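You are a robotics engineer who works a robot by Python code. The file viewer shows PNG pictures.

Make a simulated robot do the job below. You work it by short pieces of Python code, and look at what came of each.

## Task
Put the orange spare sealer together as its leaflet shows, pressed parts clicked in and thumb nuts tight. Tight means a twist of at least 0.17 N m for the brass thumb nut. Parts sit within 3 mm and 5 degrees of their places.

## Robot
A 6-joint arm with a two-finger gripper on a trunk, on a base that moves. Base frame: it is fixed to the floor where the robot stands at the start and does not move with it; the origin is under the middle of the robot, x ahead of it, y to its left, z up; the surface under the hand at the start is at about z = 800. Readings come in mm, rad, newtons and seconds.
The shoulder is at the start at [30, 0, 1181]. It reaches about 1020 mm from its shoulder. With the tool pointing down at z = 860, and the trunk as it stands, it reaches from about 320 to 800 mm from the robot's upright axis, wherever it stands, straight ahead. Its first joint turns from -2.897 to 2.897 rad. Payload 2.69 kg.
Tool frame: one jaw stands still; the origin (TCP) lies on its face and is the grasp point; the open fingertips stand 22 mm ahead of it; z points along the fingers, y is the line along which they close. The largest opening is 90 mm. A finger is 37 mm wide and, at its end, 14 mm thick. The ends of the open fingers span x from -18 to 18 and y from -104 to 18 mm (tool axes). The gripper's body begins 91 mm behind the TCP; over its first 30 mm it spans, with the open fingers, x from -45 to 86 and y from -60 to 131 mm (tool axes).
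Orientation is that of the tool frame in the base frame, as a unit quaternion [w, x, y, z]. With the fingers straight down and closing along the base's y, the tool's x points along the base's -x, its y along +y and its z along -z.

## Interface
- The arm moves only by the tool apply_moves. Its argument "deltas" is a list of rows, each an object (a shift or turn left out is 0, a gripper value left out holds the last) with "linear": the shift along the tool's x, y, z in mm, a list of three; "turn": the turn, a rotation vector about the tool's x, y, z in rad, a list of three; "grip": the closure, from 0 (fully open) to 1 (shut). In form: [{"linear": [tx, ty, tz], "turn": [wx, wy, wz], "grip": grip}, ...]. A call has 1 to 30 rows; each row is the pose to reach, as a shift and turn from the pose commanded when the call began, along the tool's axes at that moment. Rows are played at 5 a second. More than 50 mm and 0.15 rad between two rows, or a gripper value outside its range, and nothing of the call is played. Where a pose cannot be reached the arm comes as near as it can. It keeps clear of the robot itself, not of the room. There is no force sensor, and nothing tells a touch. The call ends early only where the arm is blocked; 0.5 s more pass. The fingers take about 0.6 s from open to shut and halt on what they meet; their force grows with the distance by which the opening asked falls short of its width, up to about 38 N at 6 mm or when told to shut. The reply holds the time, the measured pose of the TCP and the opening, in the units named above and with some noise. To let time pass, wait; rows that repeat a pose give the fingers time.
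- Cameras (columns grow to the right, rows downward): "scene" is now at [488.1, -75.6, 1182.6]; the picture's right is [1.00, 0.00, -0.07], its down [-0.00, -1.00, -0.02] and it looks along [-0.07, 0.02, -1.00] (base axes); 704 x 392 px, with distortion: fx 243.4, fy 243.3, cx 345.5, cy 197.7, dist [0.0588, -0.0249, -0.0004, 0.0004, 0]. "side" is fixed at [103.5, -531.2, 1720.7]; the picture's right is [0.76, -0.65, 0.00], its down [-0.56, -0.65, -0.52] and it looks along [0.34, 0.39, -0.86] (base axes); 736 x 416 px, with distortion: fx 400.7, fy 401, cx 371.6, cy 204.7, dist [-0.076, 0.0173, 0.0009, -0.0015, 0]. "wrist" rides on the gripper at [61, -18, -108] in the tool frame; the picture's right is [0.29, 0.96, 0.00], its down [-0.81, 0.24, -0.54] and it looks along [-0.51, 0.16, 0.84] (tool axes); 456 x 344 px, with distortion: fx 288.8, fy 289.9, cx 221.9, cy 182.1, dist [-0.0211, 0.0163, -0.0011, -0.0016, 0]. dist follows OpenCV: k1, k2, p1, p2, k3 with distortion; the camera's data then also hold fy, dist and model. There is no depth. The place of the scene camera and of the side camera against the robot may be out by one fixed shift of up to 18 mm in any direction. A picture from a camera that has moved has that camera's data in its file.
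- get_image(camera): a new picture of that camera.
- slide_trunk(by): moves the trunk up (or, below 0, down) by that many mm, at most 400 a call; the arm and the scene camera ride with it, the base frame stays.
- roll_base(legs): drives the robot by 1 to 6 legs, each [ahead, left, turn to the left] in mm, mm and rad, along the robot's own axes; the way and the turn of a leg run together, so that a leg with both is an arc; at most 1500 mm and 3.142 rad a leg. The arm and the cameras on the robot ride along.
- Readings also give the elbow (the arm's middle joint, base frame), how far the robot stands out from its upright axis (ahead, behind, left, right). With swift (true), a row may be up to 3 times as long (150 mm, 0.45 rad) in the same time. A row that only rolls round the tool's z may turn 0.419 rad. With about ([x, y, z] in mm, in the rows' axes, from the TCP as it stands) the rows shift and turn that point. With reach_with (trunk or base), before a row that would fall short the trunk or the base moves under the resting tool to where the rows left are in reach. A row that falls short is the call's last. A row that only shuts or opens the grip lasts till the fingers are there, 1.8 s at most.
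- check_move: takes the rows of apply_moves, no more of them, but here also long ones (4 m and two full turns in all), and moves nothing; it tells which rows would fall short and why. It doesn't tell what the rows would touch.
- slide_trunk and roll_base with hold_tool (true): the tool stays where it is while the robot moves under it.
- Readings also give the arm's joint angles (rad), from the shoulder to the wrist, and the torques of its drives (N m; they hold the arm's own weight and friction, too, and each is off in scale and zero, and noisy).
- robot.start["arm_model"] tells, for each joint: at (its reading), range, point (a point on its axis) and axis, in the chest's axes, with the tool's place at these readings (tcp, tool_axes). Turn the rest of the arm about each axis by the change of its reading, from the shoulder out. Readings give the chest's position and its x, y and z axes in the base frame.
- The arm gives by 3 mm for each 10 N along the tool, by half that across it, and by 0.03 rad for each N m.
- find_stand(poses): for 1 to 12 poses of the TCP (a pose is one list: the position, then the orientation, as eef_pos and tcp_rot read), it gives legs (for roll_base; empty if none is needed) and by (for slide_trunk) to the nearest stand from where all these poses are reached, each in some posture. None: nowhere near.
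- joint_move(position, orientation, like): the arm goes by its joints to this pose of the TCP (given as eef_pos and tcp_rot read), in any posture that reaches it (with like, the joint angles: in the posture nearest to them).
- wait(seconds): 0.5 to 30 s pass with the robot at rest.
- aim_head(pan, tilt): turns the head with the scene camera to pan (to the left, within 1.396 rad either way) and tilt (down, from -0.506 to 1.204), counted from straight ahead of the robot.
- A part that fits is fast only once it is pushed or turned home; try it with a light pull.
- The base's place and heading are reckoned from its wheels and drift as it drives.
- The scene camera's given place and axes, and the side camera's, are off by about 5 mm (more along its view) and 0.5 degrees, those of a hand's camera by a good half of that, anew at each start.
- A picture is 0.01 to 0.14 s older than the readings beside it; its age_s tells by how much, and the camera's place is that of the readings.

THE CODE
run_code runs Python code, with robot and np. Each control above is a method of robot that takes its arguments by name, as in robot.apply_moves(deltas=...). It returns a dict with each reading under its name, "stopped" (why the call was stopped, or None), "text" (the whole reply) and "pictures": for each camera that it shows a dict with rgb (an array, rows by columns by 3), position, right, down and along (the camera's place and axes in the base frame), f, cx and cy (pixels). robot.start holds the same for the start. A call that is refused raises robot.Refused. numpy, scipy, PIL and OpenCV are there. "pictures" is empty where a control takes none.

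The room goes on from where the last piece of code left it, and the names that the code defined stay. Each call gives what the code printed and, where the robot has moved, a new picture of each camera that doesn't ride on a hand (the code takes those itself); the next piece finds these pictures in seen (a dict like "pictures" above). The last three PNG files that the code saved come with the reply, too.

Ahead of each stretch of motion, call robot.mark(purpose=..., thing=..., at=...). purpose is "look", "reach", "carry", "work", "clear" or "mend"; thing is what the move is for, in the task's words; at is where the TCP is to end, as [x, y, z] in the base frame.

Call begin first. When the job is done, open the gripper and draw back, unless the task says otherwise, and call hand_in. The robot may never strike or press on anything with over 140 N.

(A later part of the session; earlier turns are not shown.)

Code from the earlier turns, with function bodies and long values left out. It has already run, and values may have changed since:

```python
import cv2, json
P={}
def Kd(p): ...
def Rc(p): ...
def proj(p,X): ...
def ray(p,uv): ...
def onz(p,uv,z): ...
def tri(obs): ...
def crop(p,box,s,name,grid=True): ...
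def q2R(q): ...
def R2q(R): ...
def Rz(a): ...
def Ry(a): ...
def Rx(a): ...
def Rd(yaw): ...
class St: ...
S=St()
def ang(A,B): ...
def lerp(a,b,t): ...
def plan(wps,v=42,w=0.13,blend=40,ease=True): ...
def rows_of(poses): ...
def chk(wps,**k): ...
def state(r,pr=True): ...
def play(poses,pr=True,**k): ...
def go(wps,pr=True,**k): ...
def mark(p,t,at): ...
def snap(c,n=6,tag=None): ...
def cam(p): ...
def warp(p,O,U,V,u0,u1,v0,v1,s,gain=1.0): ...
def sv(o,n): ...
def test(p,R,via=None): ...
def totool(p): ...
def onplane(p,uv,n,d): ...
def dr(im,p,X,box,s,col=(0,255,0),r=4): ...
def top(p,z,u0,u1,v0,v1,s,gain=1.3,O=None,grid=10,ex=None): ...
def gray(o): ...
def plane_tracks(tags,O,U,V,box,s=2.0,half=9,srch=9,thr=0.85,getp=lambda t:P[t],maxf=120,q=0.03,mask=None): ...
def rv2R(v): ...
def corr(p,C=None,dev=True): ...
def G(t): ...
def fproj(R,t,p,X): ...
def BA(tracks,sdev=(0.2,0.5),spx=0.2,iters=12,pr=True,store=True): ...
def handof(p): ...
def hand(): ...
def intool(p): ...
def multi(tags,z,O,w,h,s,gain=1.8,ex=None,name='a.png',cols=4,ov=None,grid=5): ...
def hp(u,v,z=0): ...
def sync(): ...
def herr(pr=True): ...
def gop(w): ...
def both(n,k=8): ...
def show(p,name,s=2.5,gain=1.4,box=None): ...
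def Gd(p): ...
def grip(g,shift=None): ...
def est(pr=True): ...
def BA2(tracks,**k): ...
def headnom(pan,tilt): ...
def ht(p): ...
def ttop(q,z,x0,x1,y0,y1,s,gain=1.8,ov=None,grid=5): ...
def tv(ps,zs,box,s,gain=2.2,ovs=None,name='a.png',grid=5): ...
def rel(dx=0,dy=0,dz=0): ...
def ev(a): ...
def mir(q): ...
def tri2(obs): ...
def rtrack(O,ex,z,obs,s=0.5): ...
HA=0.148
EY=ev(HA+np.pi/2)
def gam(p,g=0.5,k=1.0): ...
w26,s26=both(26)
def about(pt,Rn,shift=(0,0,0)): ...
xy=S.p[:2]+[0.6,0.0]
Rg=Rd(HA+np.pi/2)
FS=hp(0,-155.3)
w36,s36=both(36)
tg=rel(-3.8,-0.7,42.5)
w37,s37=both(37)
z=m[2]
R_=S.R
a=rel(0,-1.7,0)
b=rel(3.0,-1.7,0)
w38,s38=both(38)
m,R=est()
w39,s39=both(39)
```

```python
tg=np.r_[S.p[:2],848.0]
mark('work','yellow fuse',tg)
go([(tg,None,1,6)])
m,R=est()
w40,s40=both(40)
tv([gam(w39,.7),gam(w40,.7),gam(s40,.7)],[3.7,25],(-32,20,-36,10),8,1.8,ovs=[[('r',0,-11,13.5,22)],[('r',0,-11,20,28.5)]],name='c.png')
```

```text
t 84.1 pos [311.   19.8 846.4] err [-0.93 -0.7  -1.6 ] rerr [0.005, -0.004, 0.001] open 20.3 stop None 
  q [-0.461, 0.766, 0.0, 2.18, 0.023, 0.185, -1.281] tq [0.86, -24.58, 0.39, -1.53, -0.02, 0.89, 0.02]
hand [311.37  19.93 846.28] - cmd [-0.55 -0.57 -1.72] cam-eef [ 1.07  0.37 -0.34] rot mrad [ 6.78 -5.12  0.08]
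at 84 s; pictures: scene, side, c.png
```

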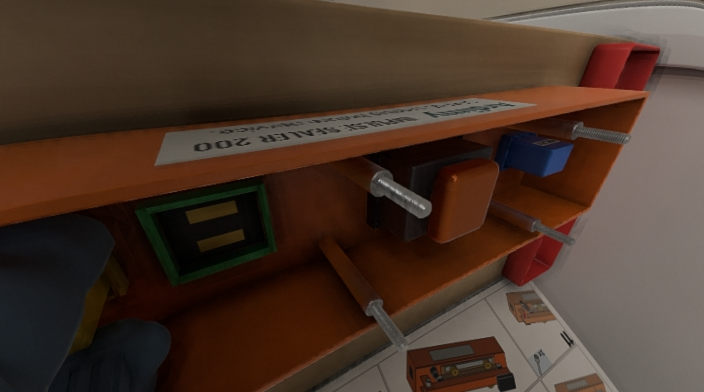

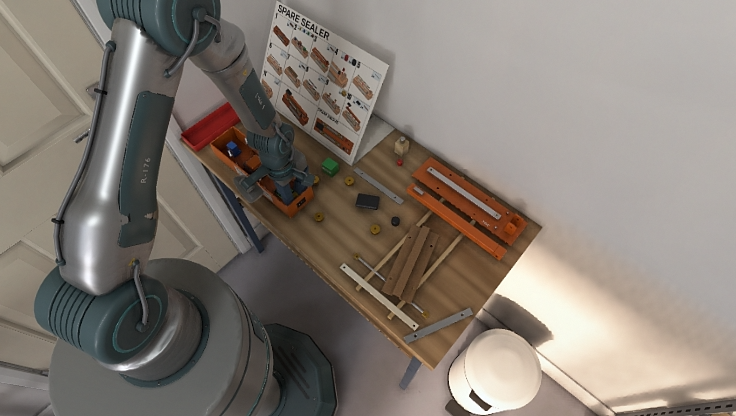

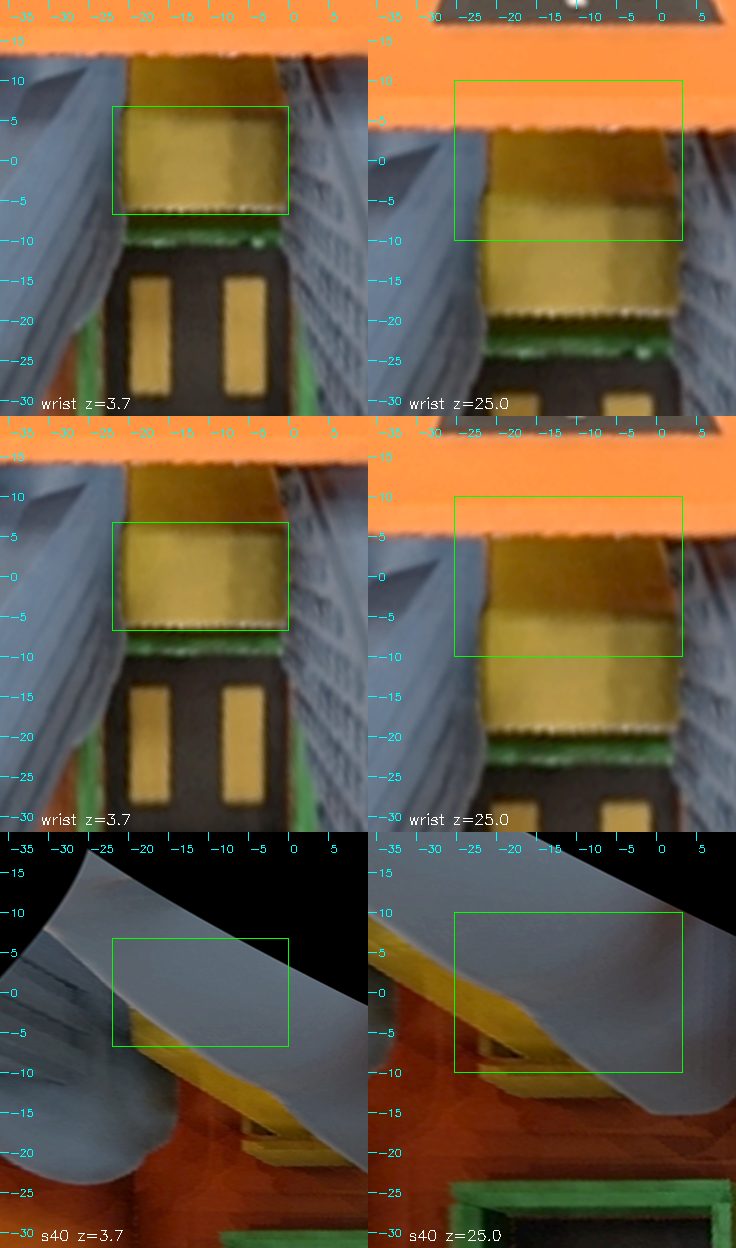

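```python
tv([gam(w39,.7),gam(s39,.7)],[31,33,35],(-68,-20,-34,12),11,1.8,name='a.png')
tv([gam(w26,.7),gam(s26,.7)],[3,5,7],(-16,16,-24,6),14,1.8,name='b.png')
tv([gam(w39,.7),gam(s39,.7)],[3,5,7],(-16,16,-28,4),14,1.8,name='c.png')
```

```text
at 84 s; pictures: a.png, b.png, c.png
```

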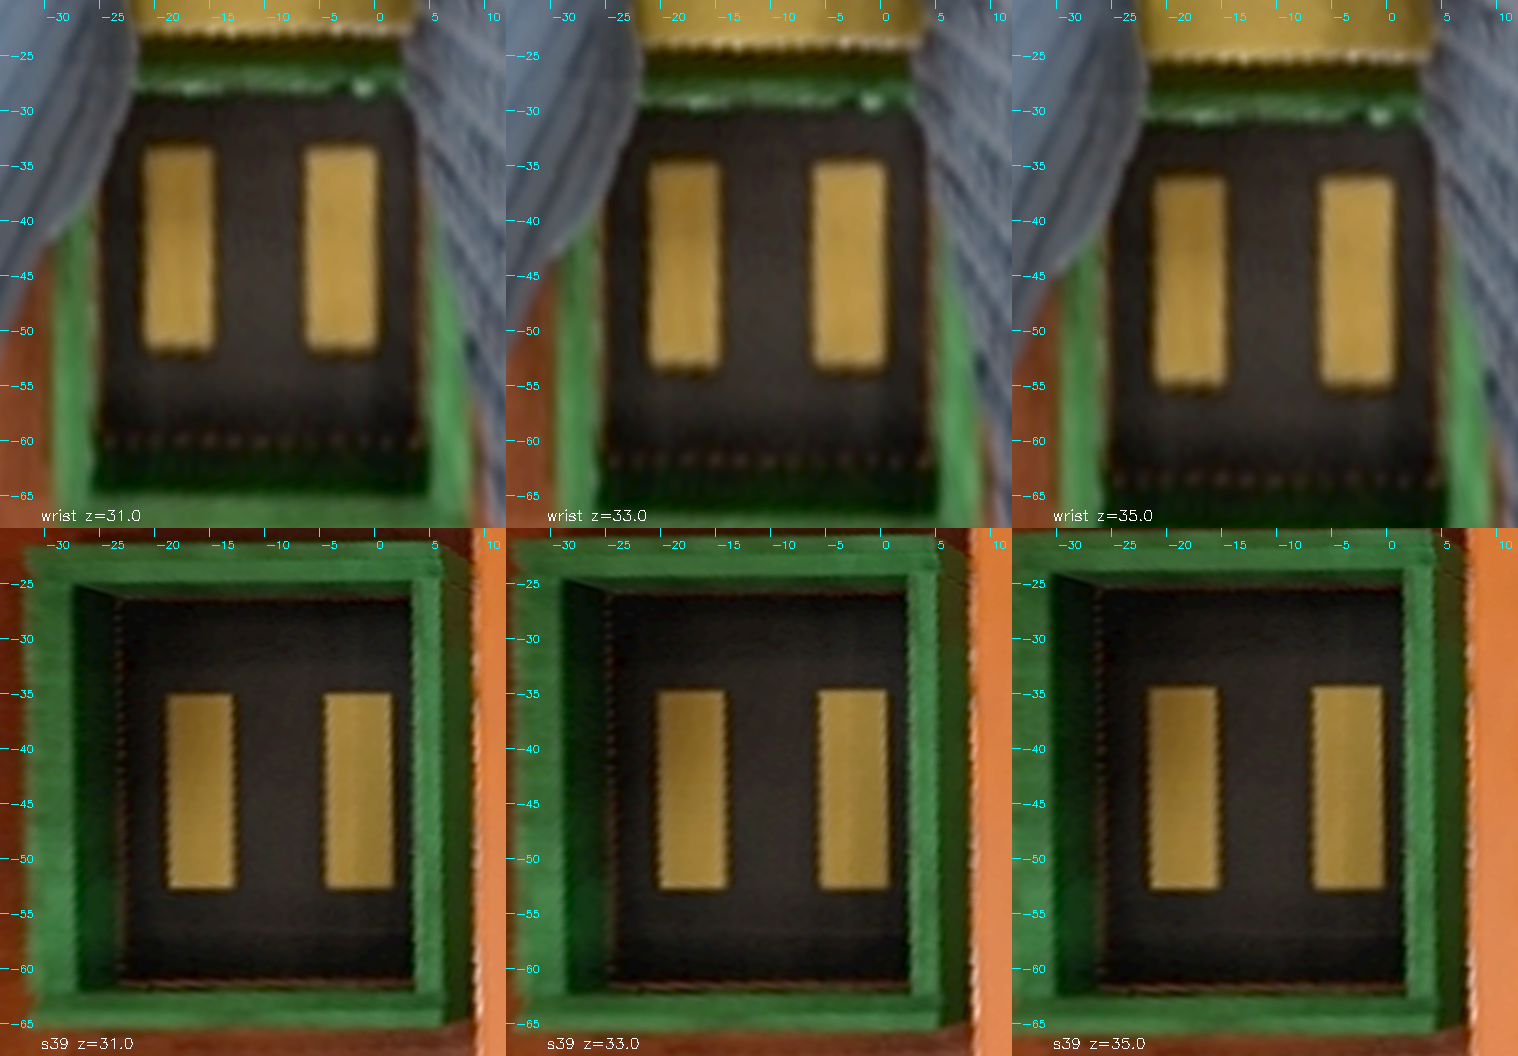

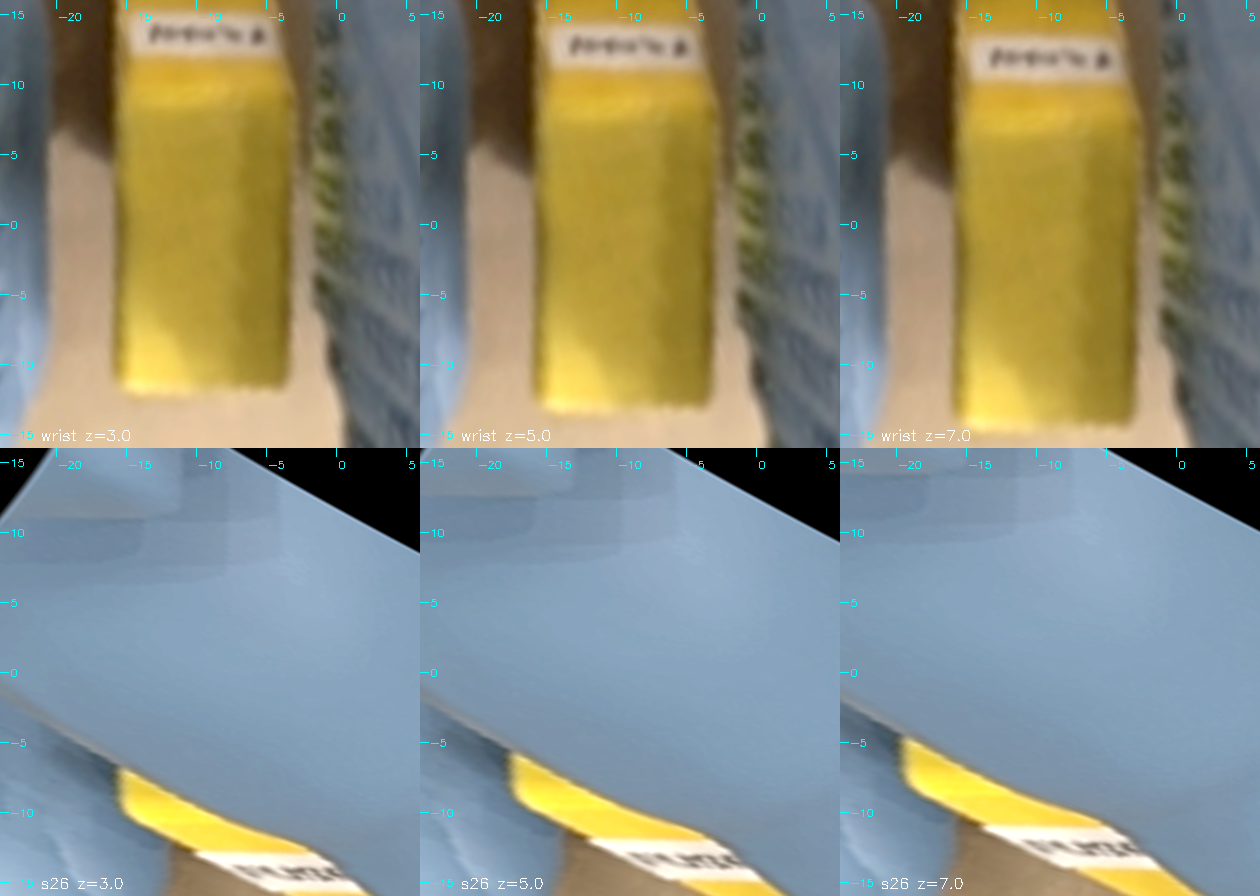

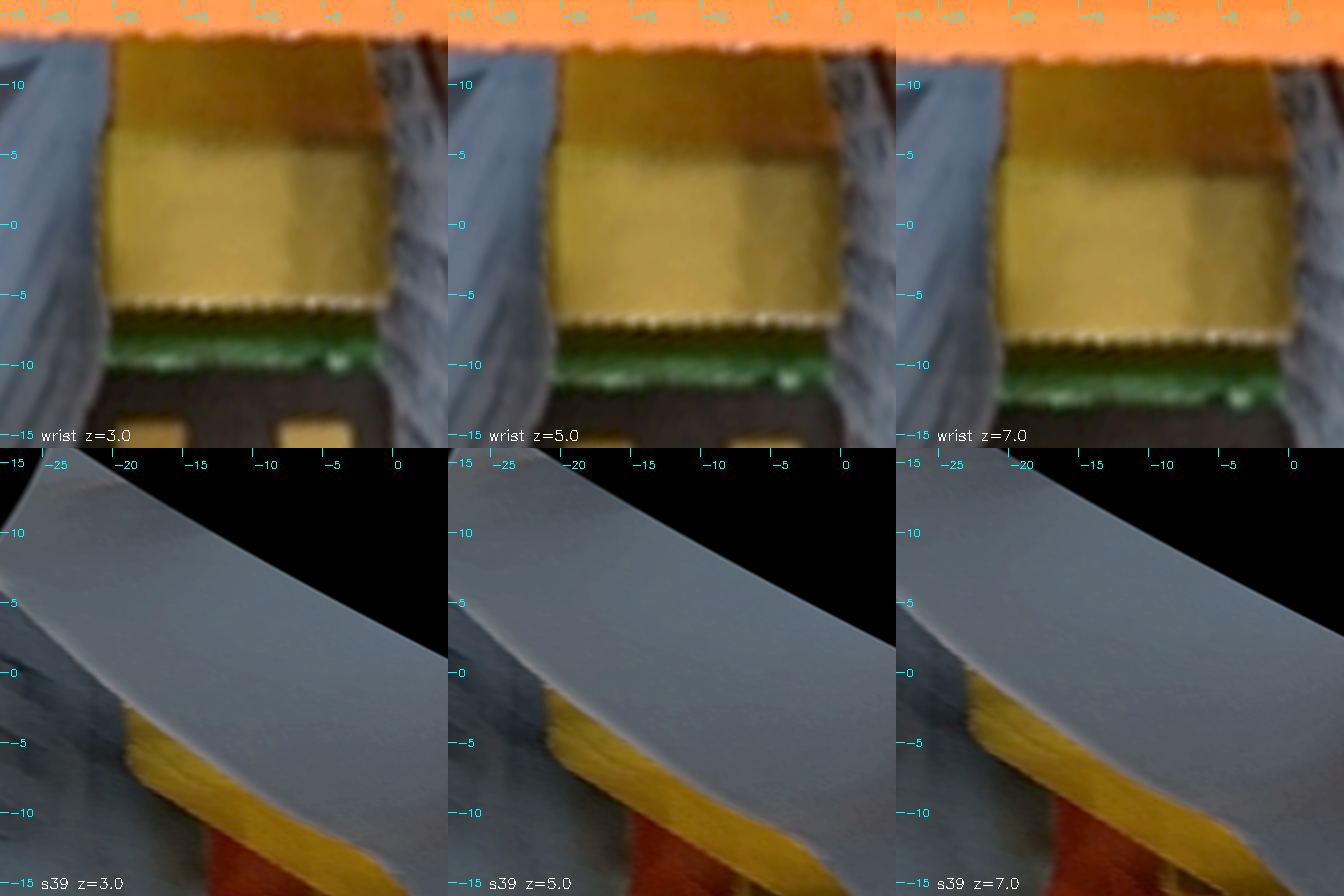

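```python
xy=S.p[:2]+EY[:2]*0.8+[0.1,0]
mark('work','yellow fuse',np.r_[xy,848])
def contz(w):
    """x of the green contacts' near edge as a height gauge"""
    o=ttop(ht(w),33,-45,-28,-6,0,10,1.0,grid=1000)[:,:,0].astype(float).mean(1); g=np.diff(cv2.GaussianBlur(o[:,None],(0,0),3)[:,0]); i=np.argmax(g[20:-20])+20; return -28-i/10
print(contz(w39),contz(w40))
for z in (848,849,850,851):
    play([(np.r_[xy,z],S.R,1)],False); r=S.last
    w,s=both('p%d'%z,4)
    print(z,r['eef_pos'],r['joint torques'],contz(w))
    if r['eef_pos'][2]>848.2: break
```

```text
-34.9 -33.9
848 [310.9, 19.8, 846.5] [-0.92, -23.84, 0.69, -2.09, 0.03, 0.54, -0.04] -33.7
849 [312.0, 19.5, 846.4] [-0.81, -25.26, 0.46, -2.9, -0.19, 0.57, 0.09] -33.4
850 [312.3, 19.9, 848.3] [-0.39, -24.82, 0.07, -2.49, -0.06, 0.33, 0.02] -32.7
at 85 s; pictures: scene, side
```

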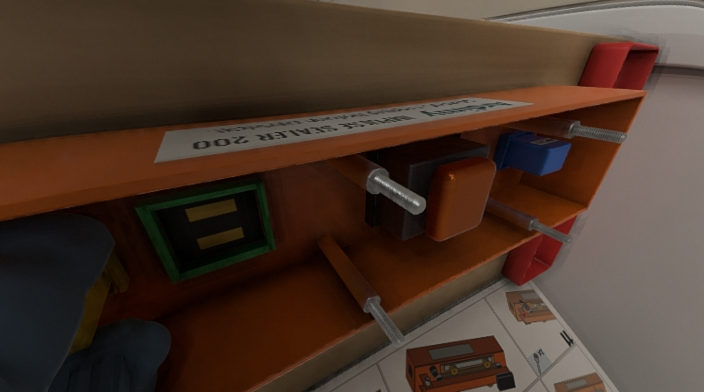

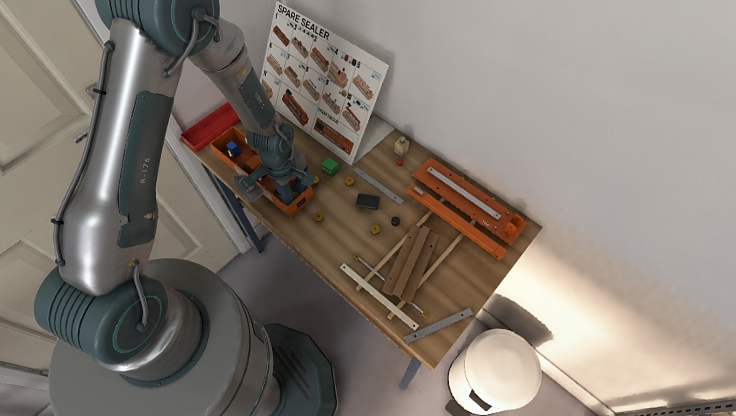

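```python
mark('work','yellow fuse',np.r_[S.p[:2],857])
go([(np.r_[S.p[:2],857],None,1,4)])
m,R=est()
w41,s41=both(41,12)
tv([gam(w41,.7),gam(s41,.7)],[5,33,39],(-22,22,-32,12),11,1.8,ovs=[[('r',0,-11,13.5,22)],[('r',0,-11,13.5,22)],[('r',0,-11,20,28.5)]],name='c.png')
```

```text
t 86.5 pos [310.9  20.1 856. ] err [-1.01 -1.19 -1.  ] rerr [0.003, -0.003, -0.002] open 20.3 stop None 
  q [-0.464, 0.742, 0.0, 2.183, 0.0, 0.209, -1.253] tq [-1.1, -23.07, 0.39, -3.15, -0.08, 0.1, 0.06]
hand [311.35  19.87 856.47] - cmd [-0.56 -1.41 -0.53] cam-eef [ 1.27 -0.64  1.33] rot mrad [ 2.56 -4.23 -1.68]
at 86 s; pictures: scene, side, c.png
```

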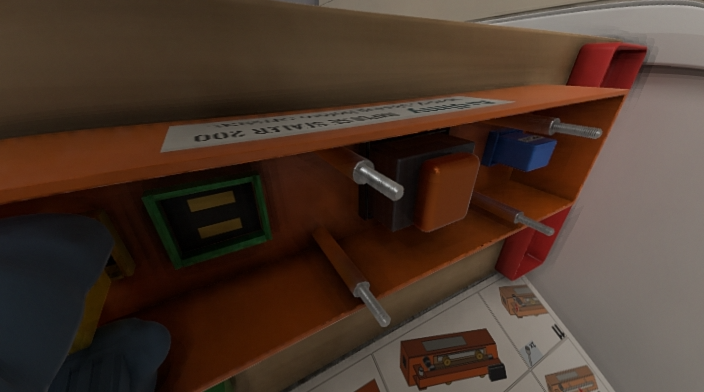

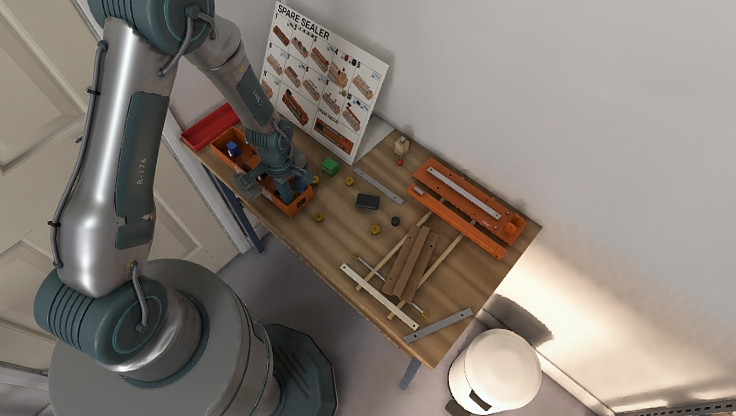

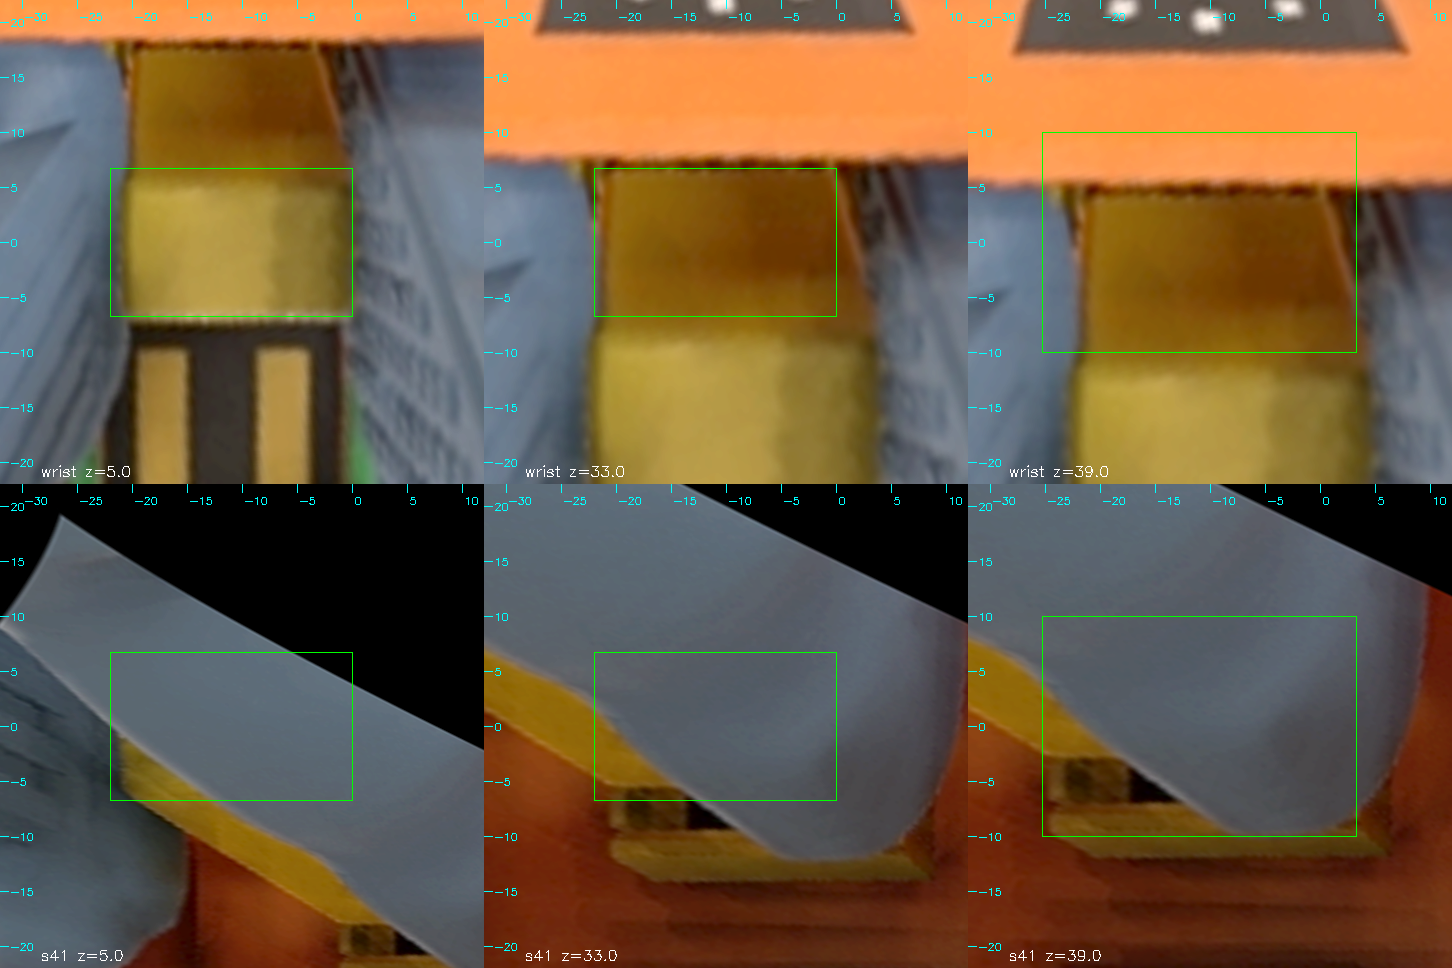

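```python
Rn=S.R@Ry(-0.048); a=about((0.85,-10.7,33),Rn,(-0.6,0.1,3))
tg=np.r_[a[:2],832.0]
mark('work','yellow fuse',np.r_[a[:2],844])
go([(a,Rn,1,3)],w=0.03)
for z in (848,845):
    play([(np.r_[a[:2],z],S.R,1)],False); r=S.last; print(z,r['eef_pos'],r['joint torques'])
go([(tg,None,1,3.5)])
m,R=est()
w42,s42=both(42)
print(contz(w42))
tv([gam(w42,.7),gam(s42,.7)],[5,26],(-32,22,-32,12),9,1.8,ovs=[[('r',0,-11,13.5,22)],[('r',0,-11,20,28.5)]],name='c.png')
```

```text
t 87.3 pos [311.2  18.6 852.8] err [-0.76 -1.7  -1.2 ] rerr [0.003, 0.002, 0.001] open 20.3 stop None 
  q [-0.433, 0.747, 0.0, 2.19, 0.257, 0.192, -1.536] tq [-0.84, -22.86, 0.26, -3.05, -0.25, 0.08, 0.18]
848 [311.6, 18.8, 849.6] [-2.2, -21.95, 0.34, -3.45, -0.06, 0.06, 0.16]
845 [311.5, 18.0, 848.3] [-2.2, -19.25, -0.22, -2.27, -0.05, 0.52, 0.11]
t 89.6 pos [312.1  18.6 844. ] err [ 0.14 -1.7  12.  ] rerr [0.008, -0.004, 0.002] open 20.3 stop None 
  q [-0.431, 0.778, 0.0, 2.18, 0.298, 0.169, -1.581] tq [0.81, -9.16, 0.45, -0.65, -0.34, -0.65, 0.27]
hand [311.78  18.5  844.19] - cmd [-0.17 -1.8  12.19] cam-eef [-0.9  -0.27  0.53] rot mrad [ 8.49 -9.16  2.03]
-33.8
at 90 s; pictures: scene, side, c.png
```

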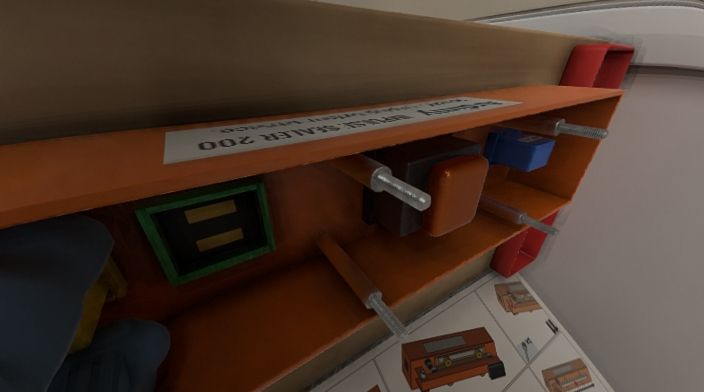

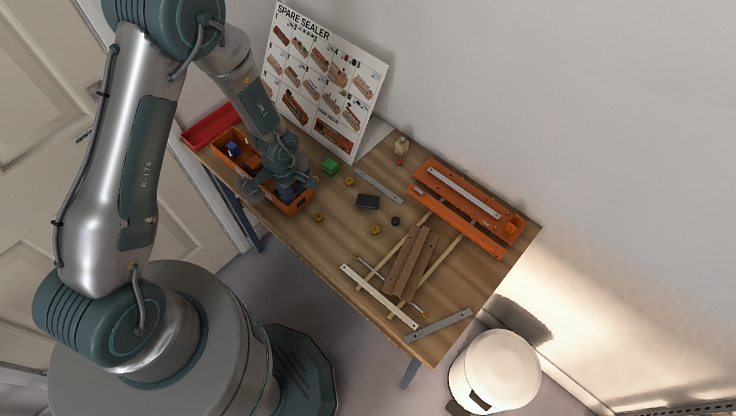

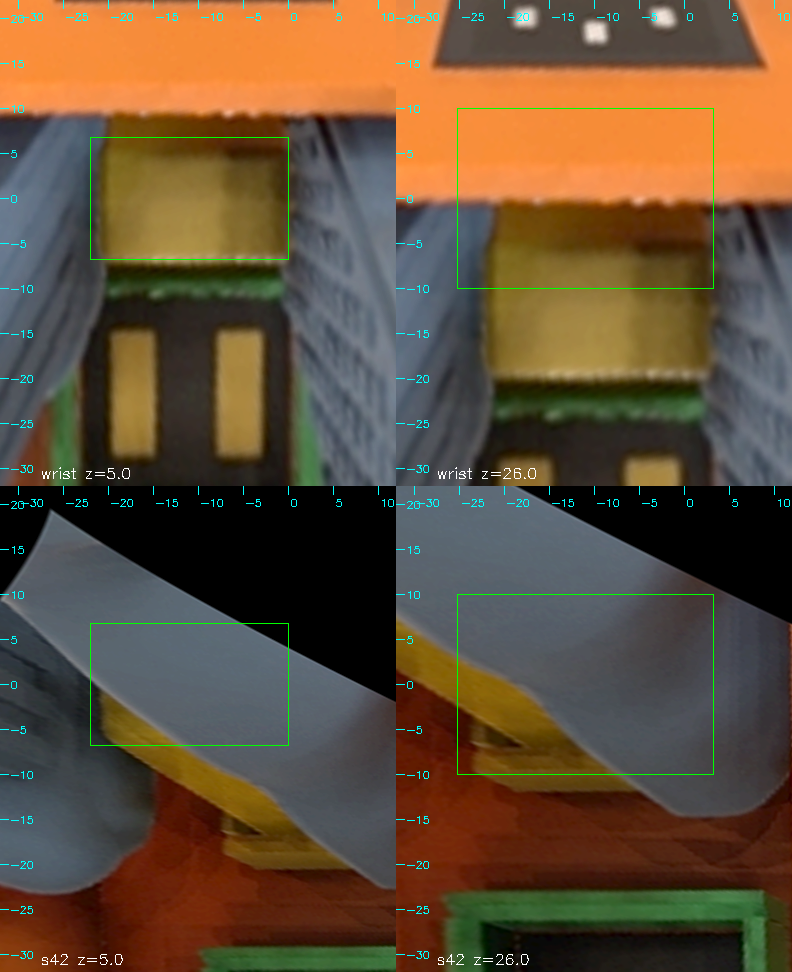

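```python
xy=S.p[:2]+[0,-0.3]
mark('work','yellow fuse',np.r_[xy,848])
go([(np.r_[xy,845],None,1,6)],pr=False); r=S.last; w,s=both('q',4); print(845,r['eef_pos'],r['joint torques'],contz(w))
for z in (847,849):
    play([(np.r_[xy,z],S.R,1)],False); r=S.last
    w,s=both('q%d'%z,4)
    print(z,r['eef_pos'],r['joint torques'],contz(w))
    if contz(w)>-32.5: break
```

```text
845 [312.3, 18.7, 844.4] [-0.48, -23.76, -0.1, -2.05, 0.08, 0.4, -0.01] -33.6
847 [311.6, 17.4, 843.9] [-0.85, -25.54, -0.03, -2.1, -0.12, 0.85, 0.05] -33.3
849 [311.9, 18.4, 847.6] [-1.2, -26.02, 0.08, -2.92, 0.11, 0.34, 0.02] -31.9
at 91 s; pictures: scene, side
```

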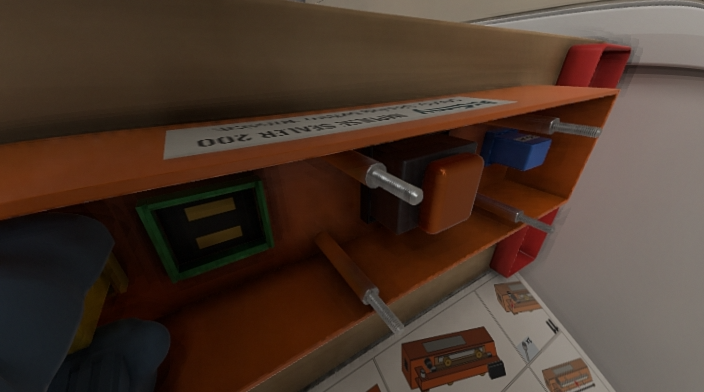

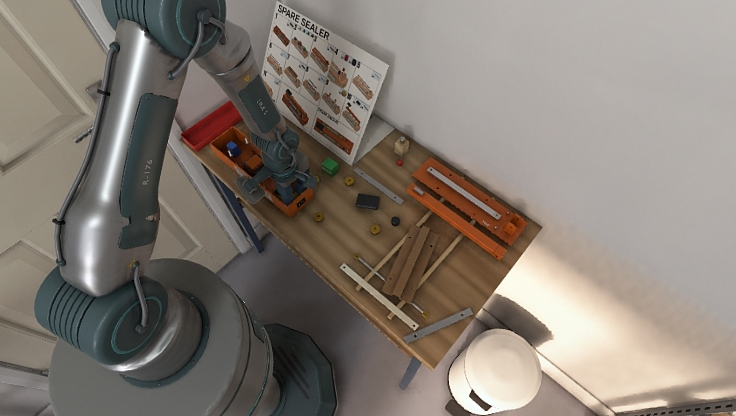

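```python
a=np.hstack([crop(gam(P[t],.6),(70,240,170,360),4,None) for t in('s42','sq847','sq849')])
b=np.hstack([crop(gam(P[t],.8),(0,40,200,200),2,None) for t in('w42','wq847','wq849')])
sv(np.clip(np.vstack([a*1.5,b*1.0]),0,255).astype(np.uint8),'a.png')
def flow(a,b,box):
    x0,y0,x1,y1=box; A=gray(P[a]['rgb']); B=gray(P[b]['rgb']); M=np.eye(2,3,dtype=np.float32); m=np.zeros(A.shape,np.uint8); m[y0:y1,x0:x1]=1
    T=A[y0:y1,x0:x1]; M[0,2]=x0; M[1,2]=y0
    _,M=cv2.findTransformECC(T,B,M,cv2.MOTION_TRANSLATION,(3,100,1e-6),None,1); return M[:,2]-[x0,y0]
for n,box in(('nut',(5,85,60,130)),('inlet',(160,80,245,125)),('fusetop',(172,150,205,180))):
    print(n,flow('w42','wq847',box),flow('w42','wq849',box))
```

```text
nut [-0.01  0.06] [ 1.43 -1.32]
inlet [ 0.22 -0.62] [ 0.63 -2.13]
fusetop [0.28 0.04] [-0.02 -0.22]
at 91 s; pictures: a.png
```

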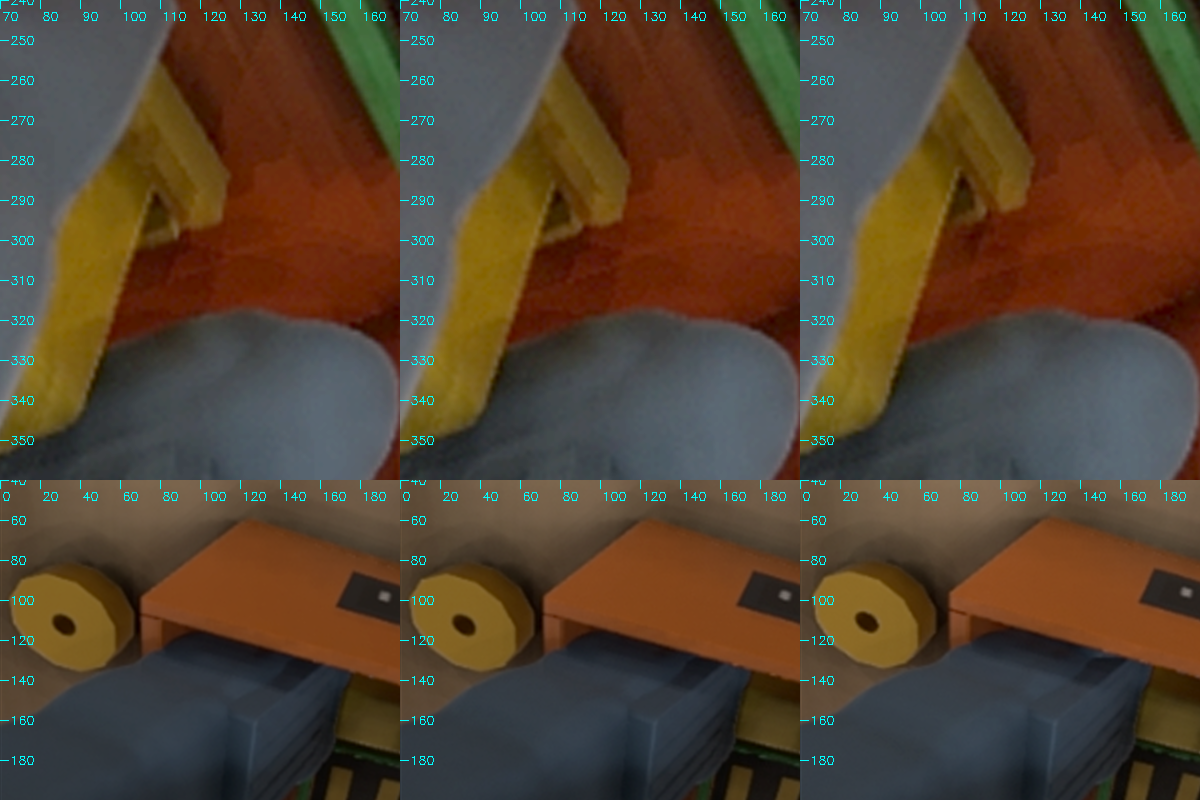

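```python
xy=S.p[:2]+[0,0.2]
mark('work','yellow fuse',np.r_[xy,844])
go([(np.r_[xy,856.5],None,1,5)],pr=False)
go([(np.r_[xy,824],None,1,5)])
w43,s43=both(43); print(contz(w43))
go([(np.r_[xy,845.5],None,1,6)],pr=False); r=S.last; w,s=both('q',4); print(845.5,r['eef_pos'],r['joint torques'],contz(w),flow('w43','wq',(160,80,245,125)))
for z in (846.3,847.1,847.9,848.7,849.5):
    play([(np.r_[xy,z],S.R,1)],False); r=S.last
    w,s=both('q',4)
    print(z,r['eef_pos'],r['joint torques'],contz(w),flow('w43','wq',(160,80,245,125)))
    if contz(w)>-32.6: break
```

```text
t 94.2 pos [311.4  18.8 839.7] err [-0.56 -1.4  15.7 ] rerr [0.007, -0.009, 0.002] open 21.2 stop None 
  q [-0.433, 0.789, 0.0, 2.176, 0.316, 0.157, -1.597] tq [1.2, -4.24, 0.27, 0.33, 0.41, -0.77, -0.39]
-36.6
845.5 [311.9, 18.5, 842.9] [-0.66, -26.42, 0.25, -3.2, 0.06, -0.18, -0.05] -34.3 [ 1.47 -2.77]
846.3 [311.6, 18.8, 846.2] [-0.26, -23.28, 0.66, -2.61, -0.16, 0.0, 0.15] -31.9 [ 1.81 -5.57]
at 96 s; pictures: scene, side
```

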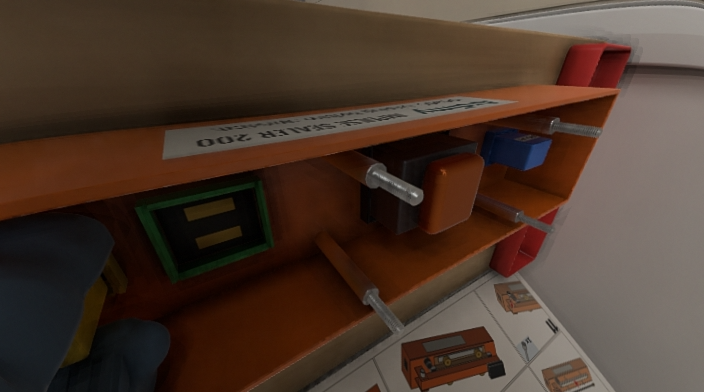

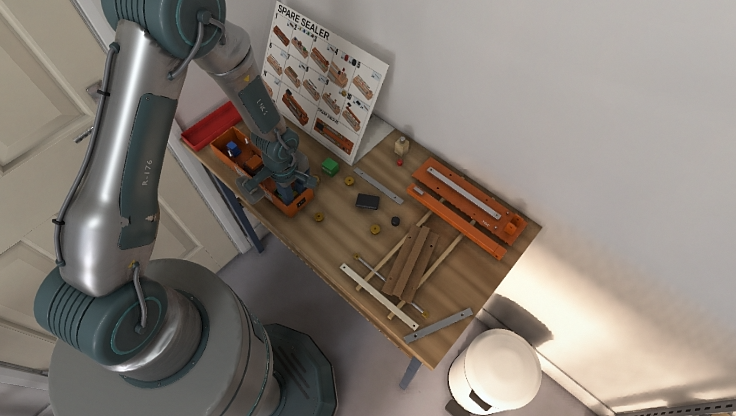

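```python
w44,s44=both(44,10)
tv([gam(w43,.7),gam(w44,.7),gam(s44,.7)],[1,5,29],(-22,22,-32,12),9,1.8,ovs=[[('r',0,-11,13.5,22)],[('r',0,-11,13.5,22)],[('r',0,-11,20,28.5)]],name='c.png')
```

```text
at 96 s; pictures: c.png
```

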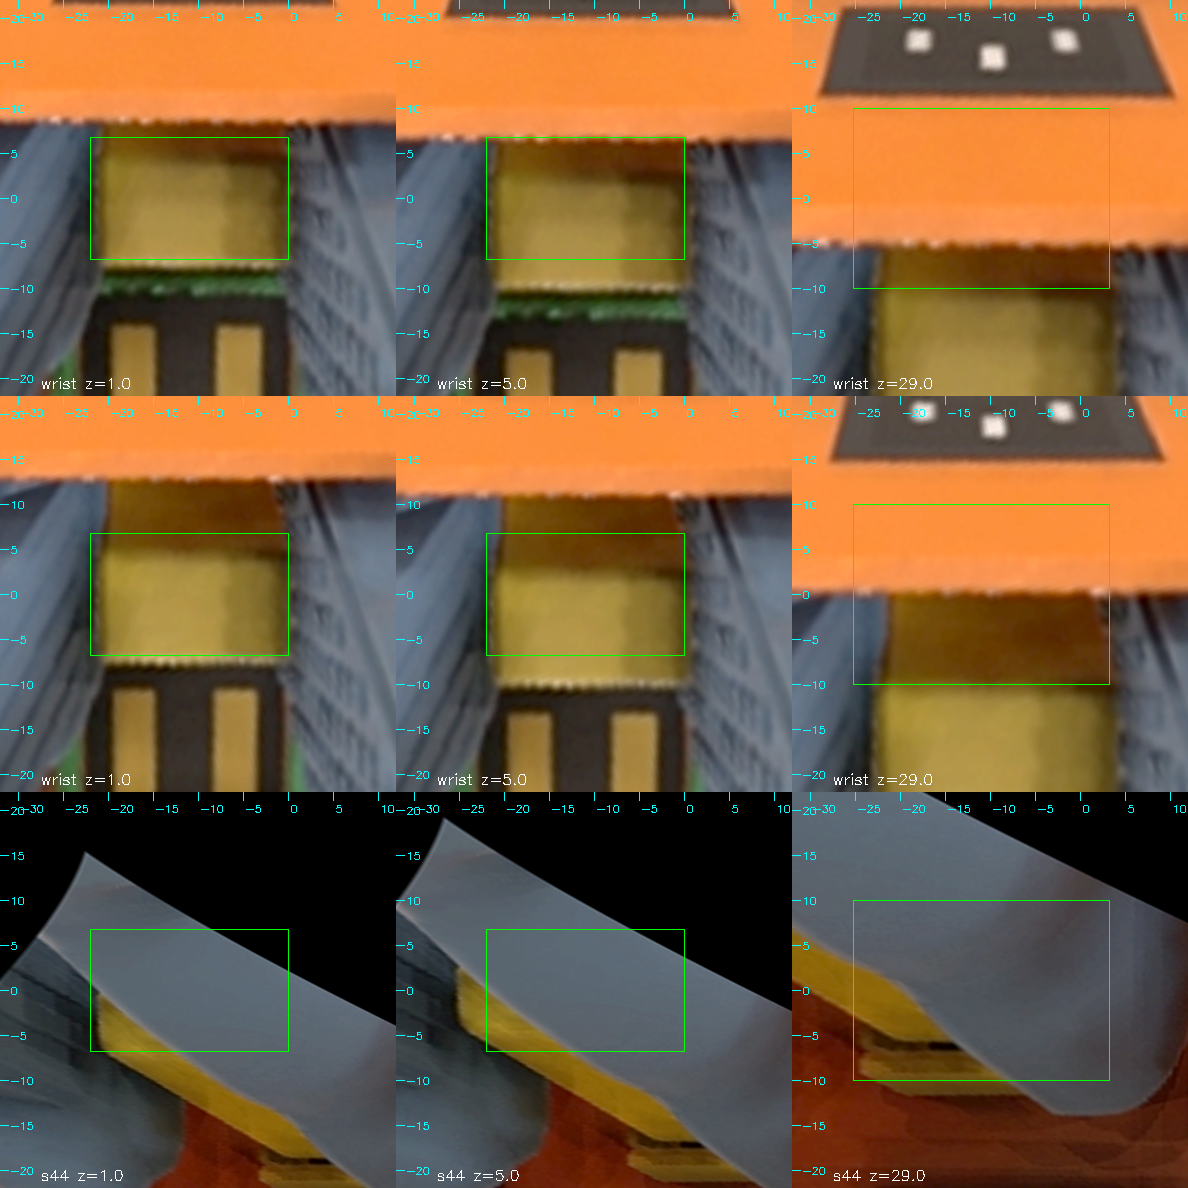

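```python
xy=S.p[:2].copy(); R_=S.R; y=R_[:,1]
mark('work','yellow fuse',np.r_[xy,844])
go([(np.r_[xy,852.5],None,1,5)],pr=False)
go([(np.r_[xy,833],None,1,4)])
Z=lambda z,d=0:np.r_[xy,z]+y*d
play([(Z(839.5),R_,1),(Z(840),R_,gop(24.5)),(Z(840,0.7),R_,gop(24.5)),(Z(843.8,0.7),R_,gop(24.5)),(Z(843.8,0.3),R_,gop(24.5)),(Z(843.8),R_,1),(Z(843.8),R_,1),(Z(843.8),R_,1),(Z(840),R_,1),(Z(837),R_,1),(Z(834),R_,1)])
w45,s45=both(45); print(contz(w45))
go([(Z(846),None,1,6)]); w46,s46=both(46); print(contz(w46),flow('w45','w46',(160,80,245,125)))
tv([gam(w45,.7),gam(w46,.7),gam(s46,.7)],[5,26],(-32,22,-32,12),7,1.8,ovs=[[('r',0,-11,13.5,22)],[('r',0,-11,20,28.5)]],name='c.png')
```

```text
t 98.1 pos [311.6  18.9 839.5] err [-0.36 -1.3   6.5 ] rerr [0.005, -0.005, -0.001] open 20.2 stop None 
  q [-0.433, 0.785, 0.0, 2.18, 0.311, 0.162, -1.592] tq [-0.05, -13.69, 0.49, -2.31, 0.01, -0.66, 0.07]
t 101.0 pos [313.6  19.9 843.7] err [ 1.64 -0.3   9.7 ] rerr [0.008, -0.013, 0.002] open 20.2 stop None 
  q [-0.431, 0.777, 0.0, 2.182, 0.307, 0.162, -1.59] tq [-0.83, -11.94, 0.6, 0.58, -0.24, 0.53, 0.08]
-33.7
t 102.2 pos [312.3  18.5 845.4] err [ 0.34 -1.7  -0.6 ] rerr [0.002, -0.002, 0.002] open 20.2 stop None 
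  q [-0.433, 0.77, 0.0, 2.187, 0.286, 0.173, -1.567] tq [-1.36, -25.26, -0.1, -1.92, 0.03, 0.74, -0.02]
-33.0 [ 0.84 -0.98]
at 102 s; pictures: scene, side, c.png
```

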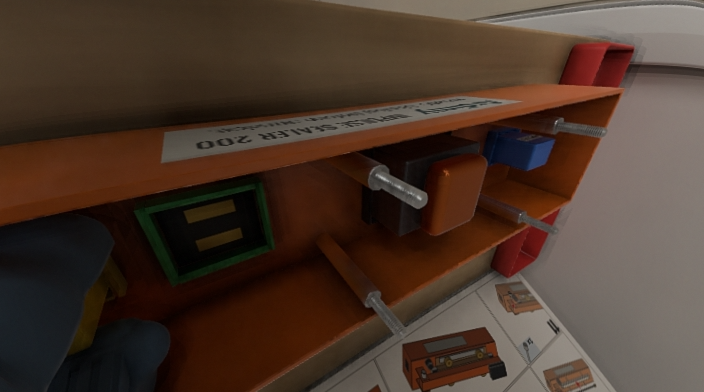

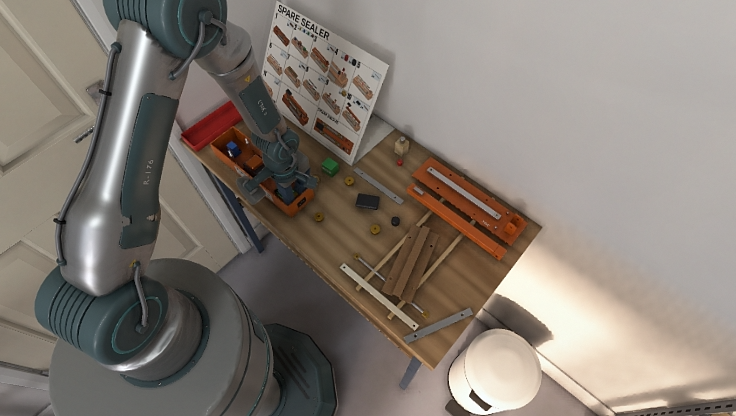

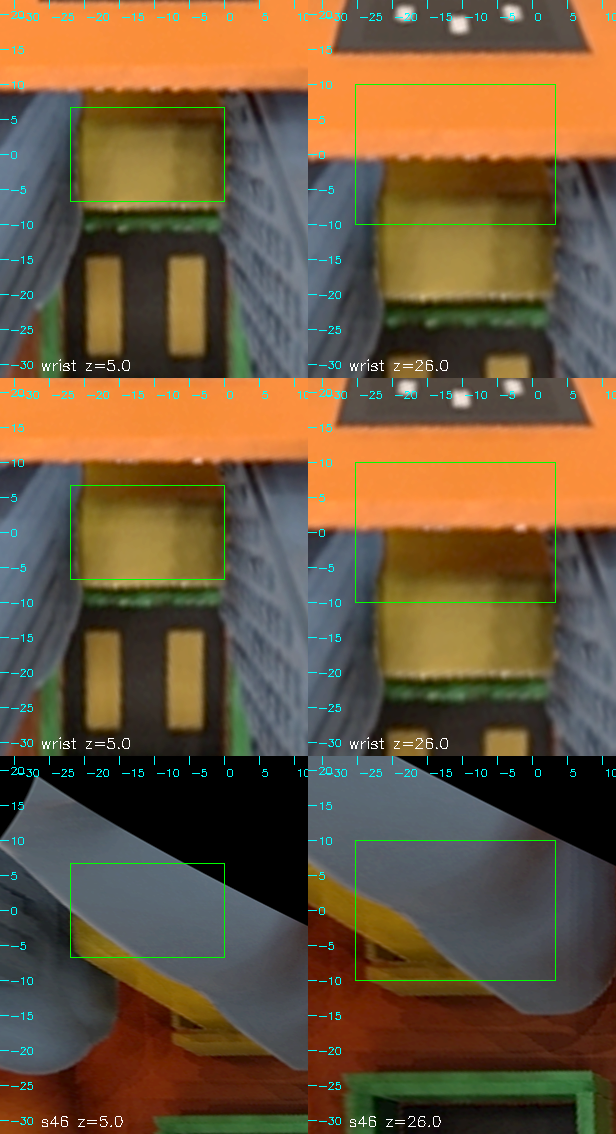

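```python
xy=S.p[:2].copy(); R_=S.R; y=R_[:,1]
Z=lambda z,d=0:np.r_[xy,z]+y*d
mark('work','yellow fuse',Z(844))
play([(Z(842),R_,1),(Z(838),R_,1),(Z(838),R_,1),(Z(843),R_,1)],False)
mark('clear','yellow fuse',Z(900))
play([(Z(843.3),R_,gop(24.5)),(Z(843.5,0.8),R_,gop(24.5))],False)
Rg=Rd(3.27); c=np.array([456,45,838.]); tg=c+Rg[:,1]*20.5
wp=[(Z(856,0.8),None,gop(24.5),8),(Z(900,0.8)+EY*2,Rd(HA+np.pi/2),gop(24.5),25),(np.array([400,22,905]),Rd(2.6),gop(46)),(tg+[0,0,55],Rd(3.2),gop(46)),(tg+[0,0,36],Rg,gop(46))]
chk(wp)
mark('reach','green timer block',tg)
go(wp,blend=10)
m,R=est()
w47,s47=both(47); show(w47,'a.png',2.5,1.4)
tv([w47,s47],[m[2]-836,m[2]-801.5],(-25,25,-48,8),9,1.6,ovs=[[('r',0,-20.5,30,36)]]*2,name='c.png')
```

```text
every row is in reach
t 108.0 pos [458.1  23.5 874. ] err [-0.53 -1.17  0.  ] rerr [0.002, 0.002, -0.002] open 45.7 stop None 
  q [-0.351, 0.859, 0.0, 1.745, 0.002, 0.532, -2.915] tq [-0.27, -26.41, 0.19, -6.11, -0.09, 0.09, 0.02]
hand [458.12  23.38 874.24] - cmd [-0.51 -1.29  0.24] cam-eef [ 0.05 -0.34  0.69] rot mrad [ 0.79 -1.48 -2.15]
at 108 s; pictures: scene, side, a.png, c.png
```

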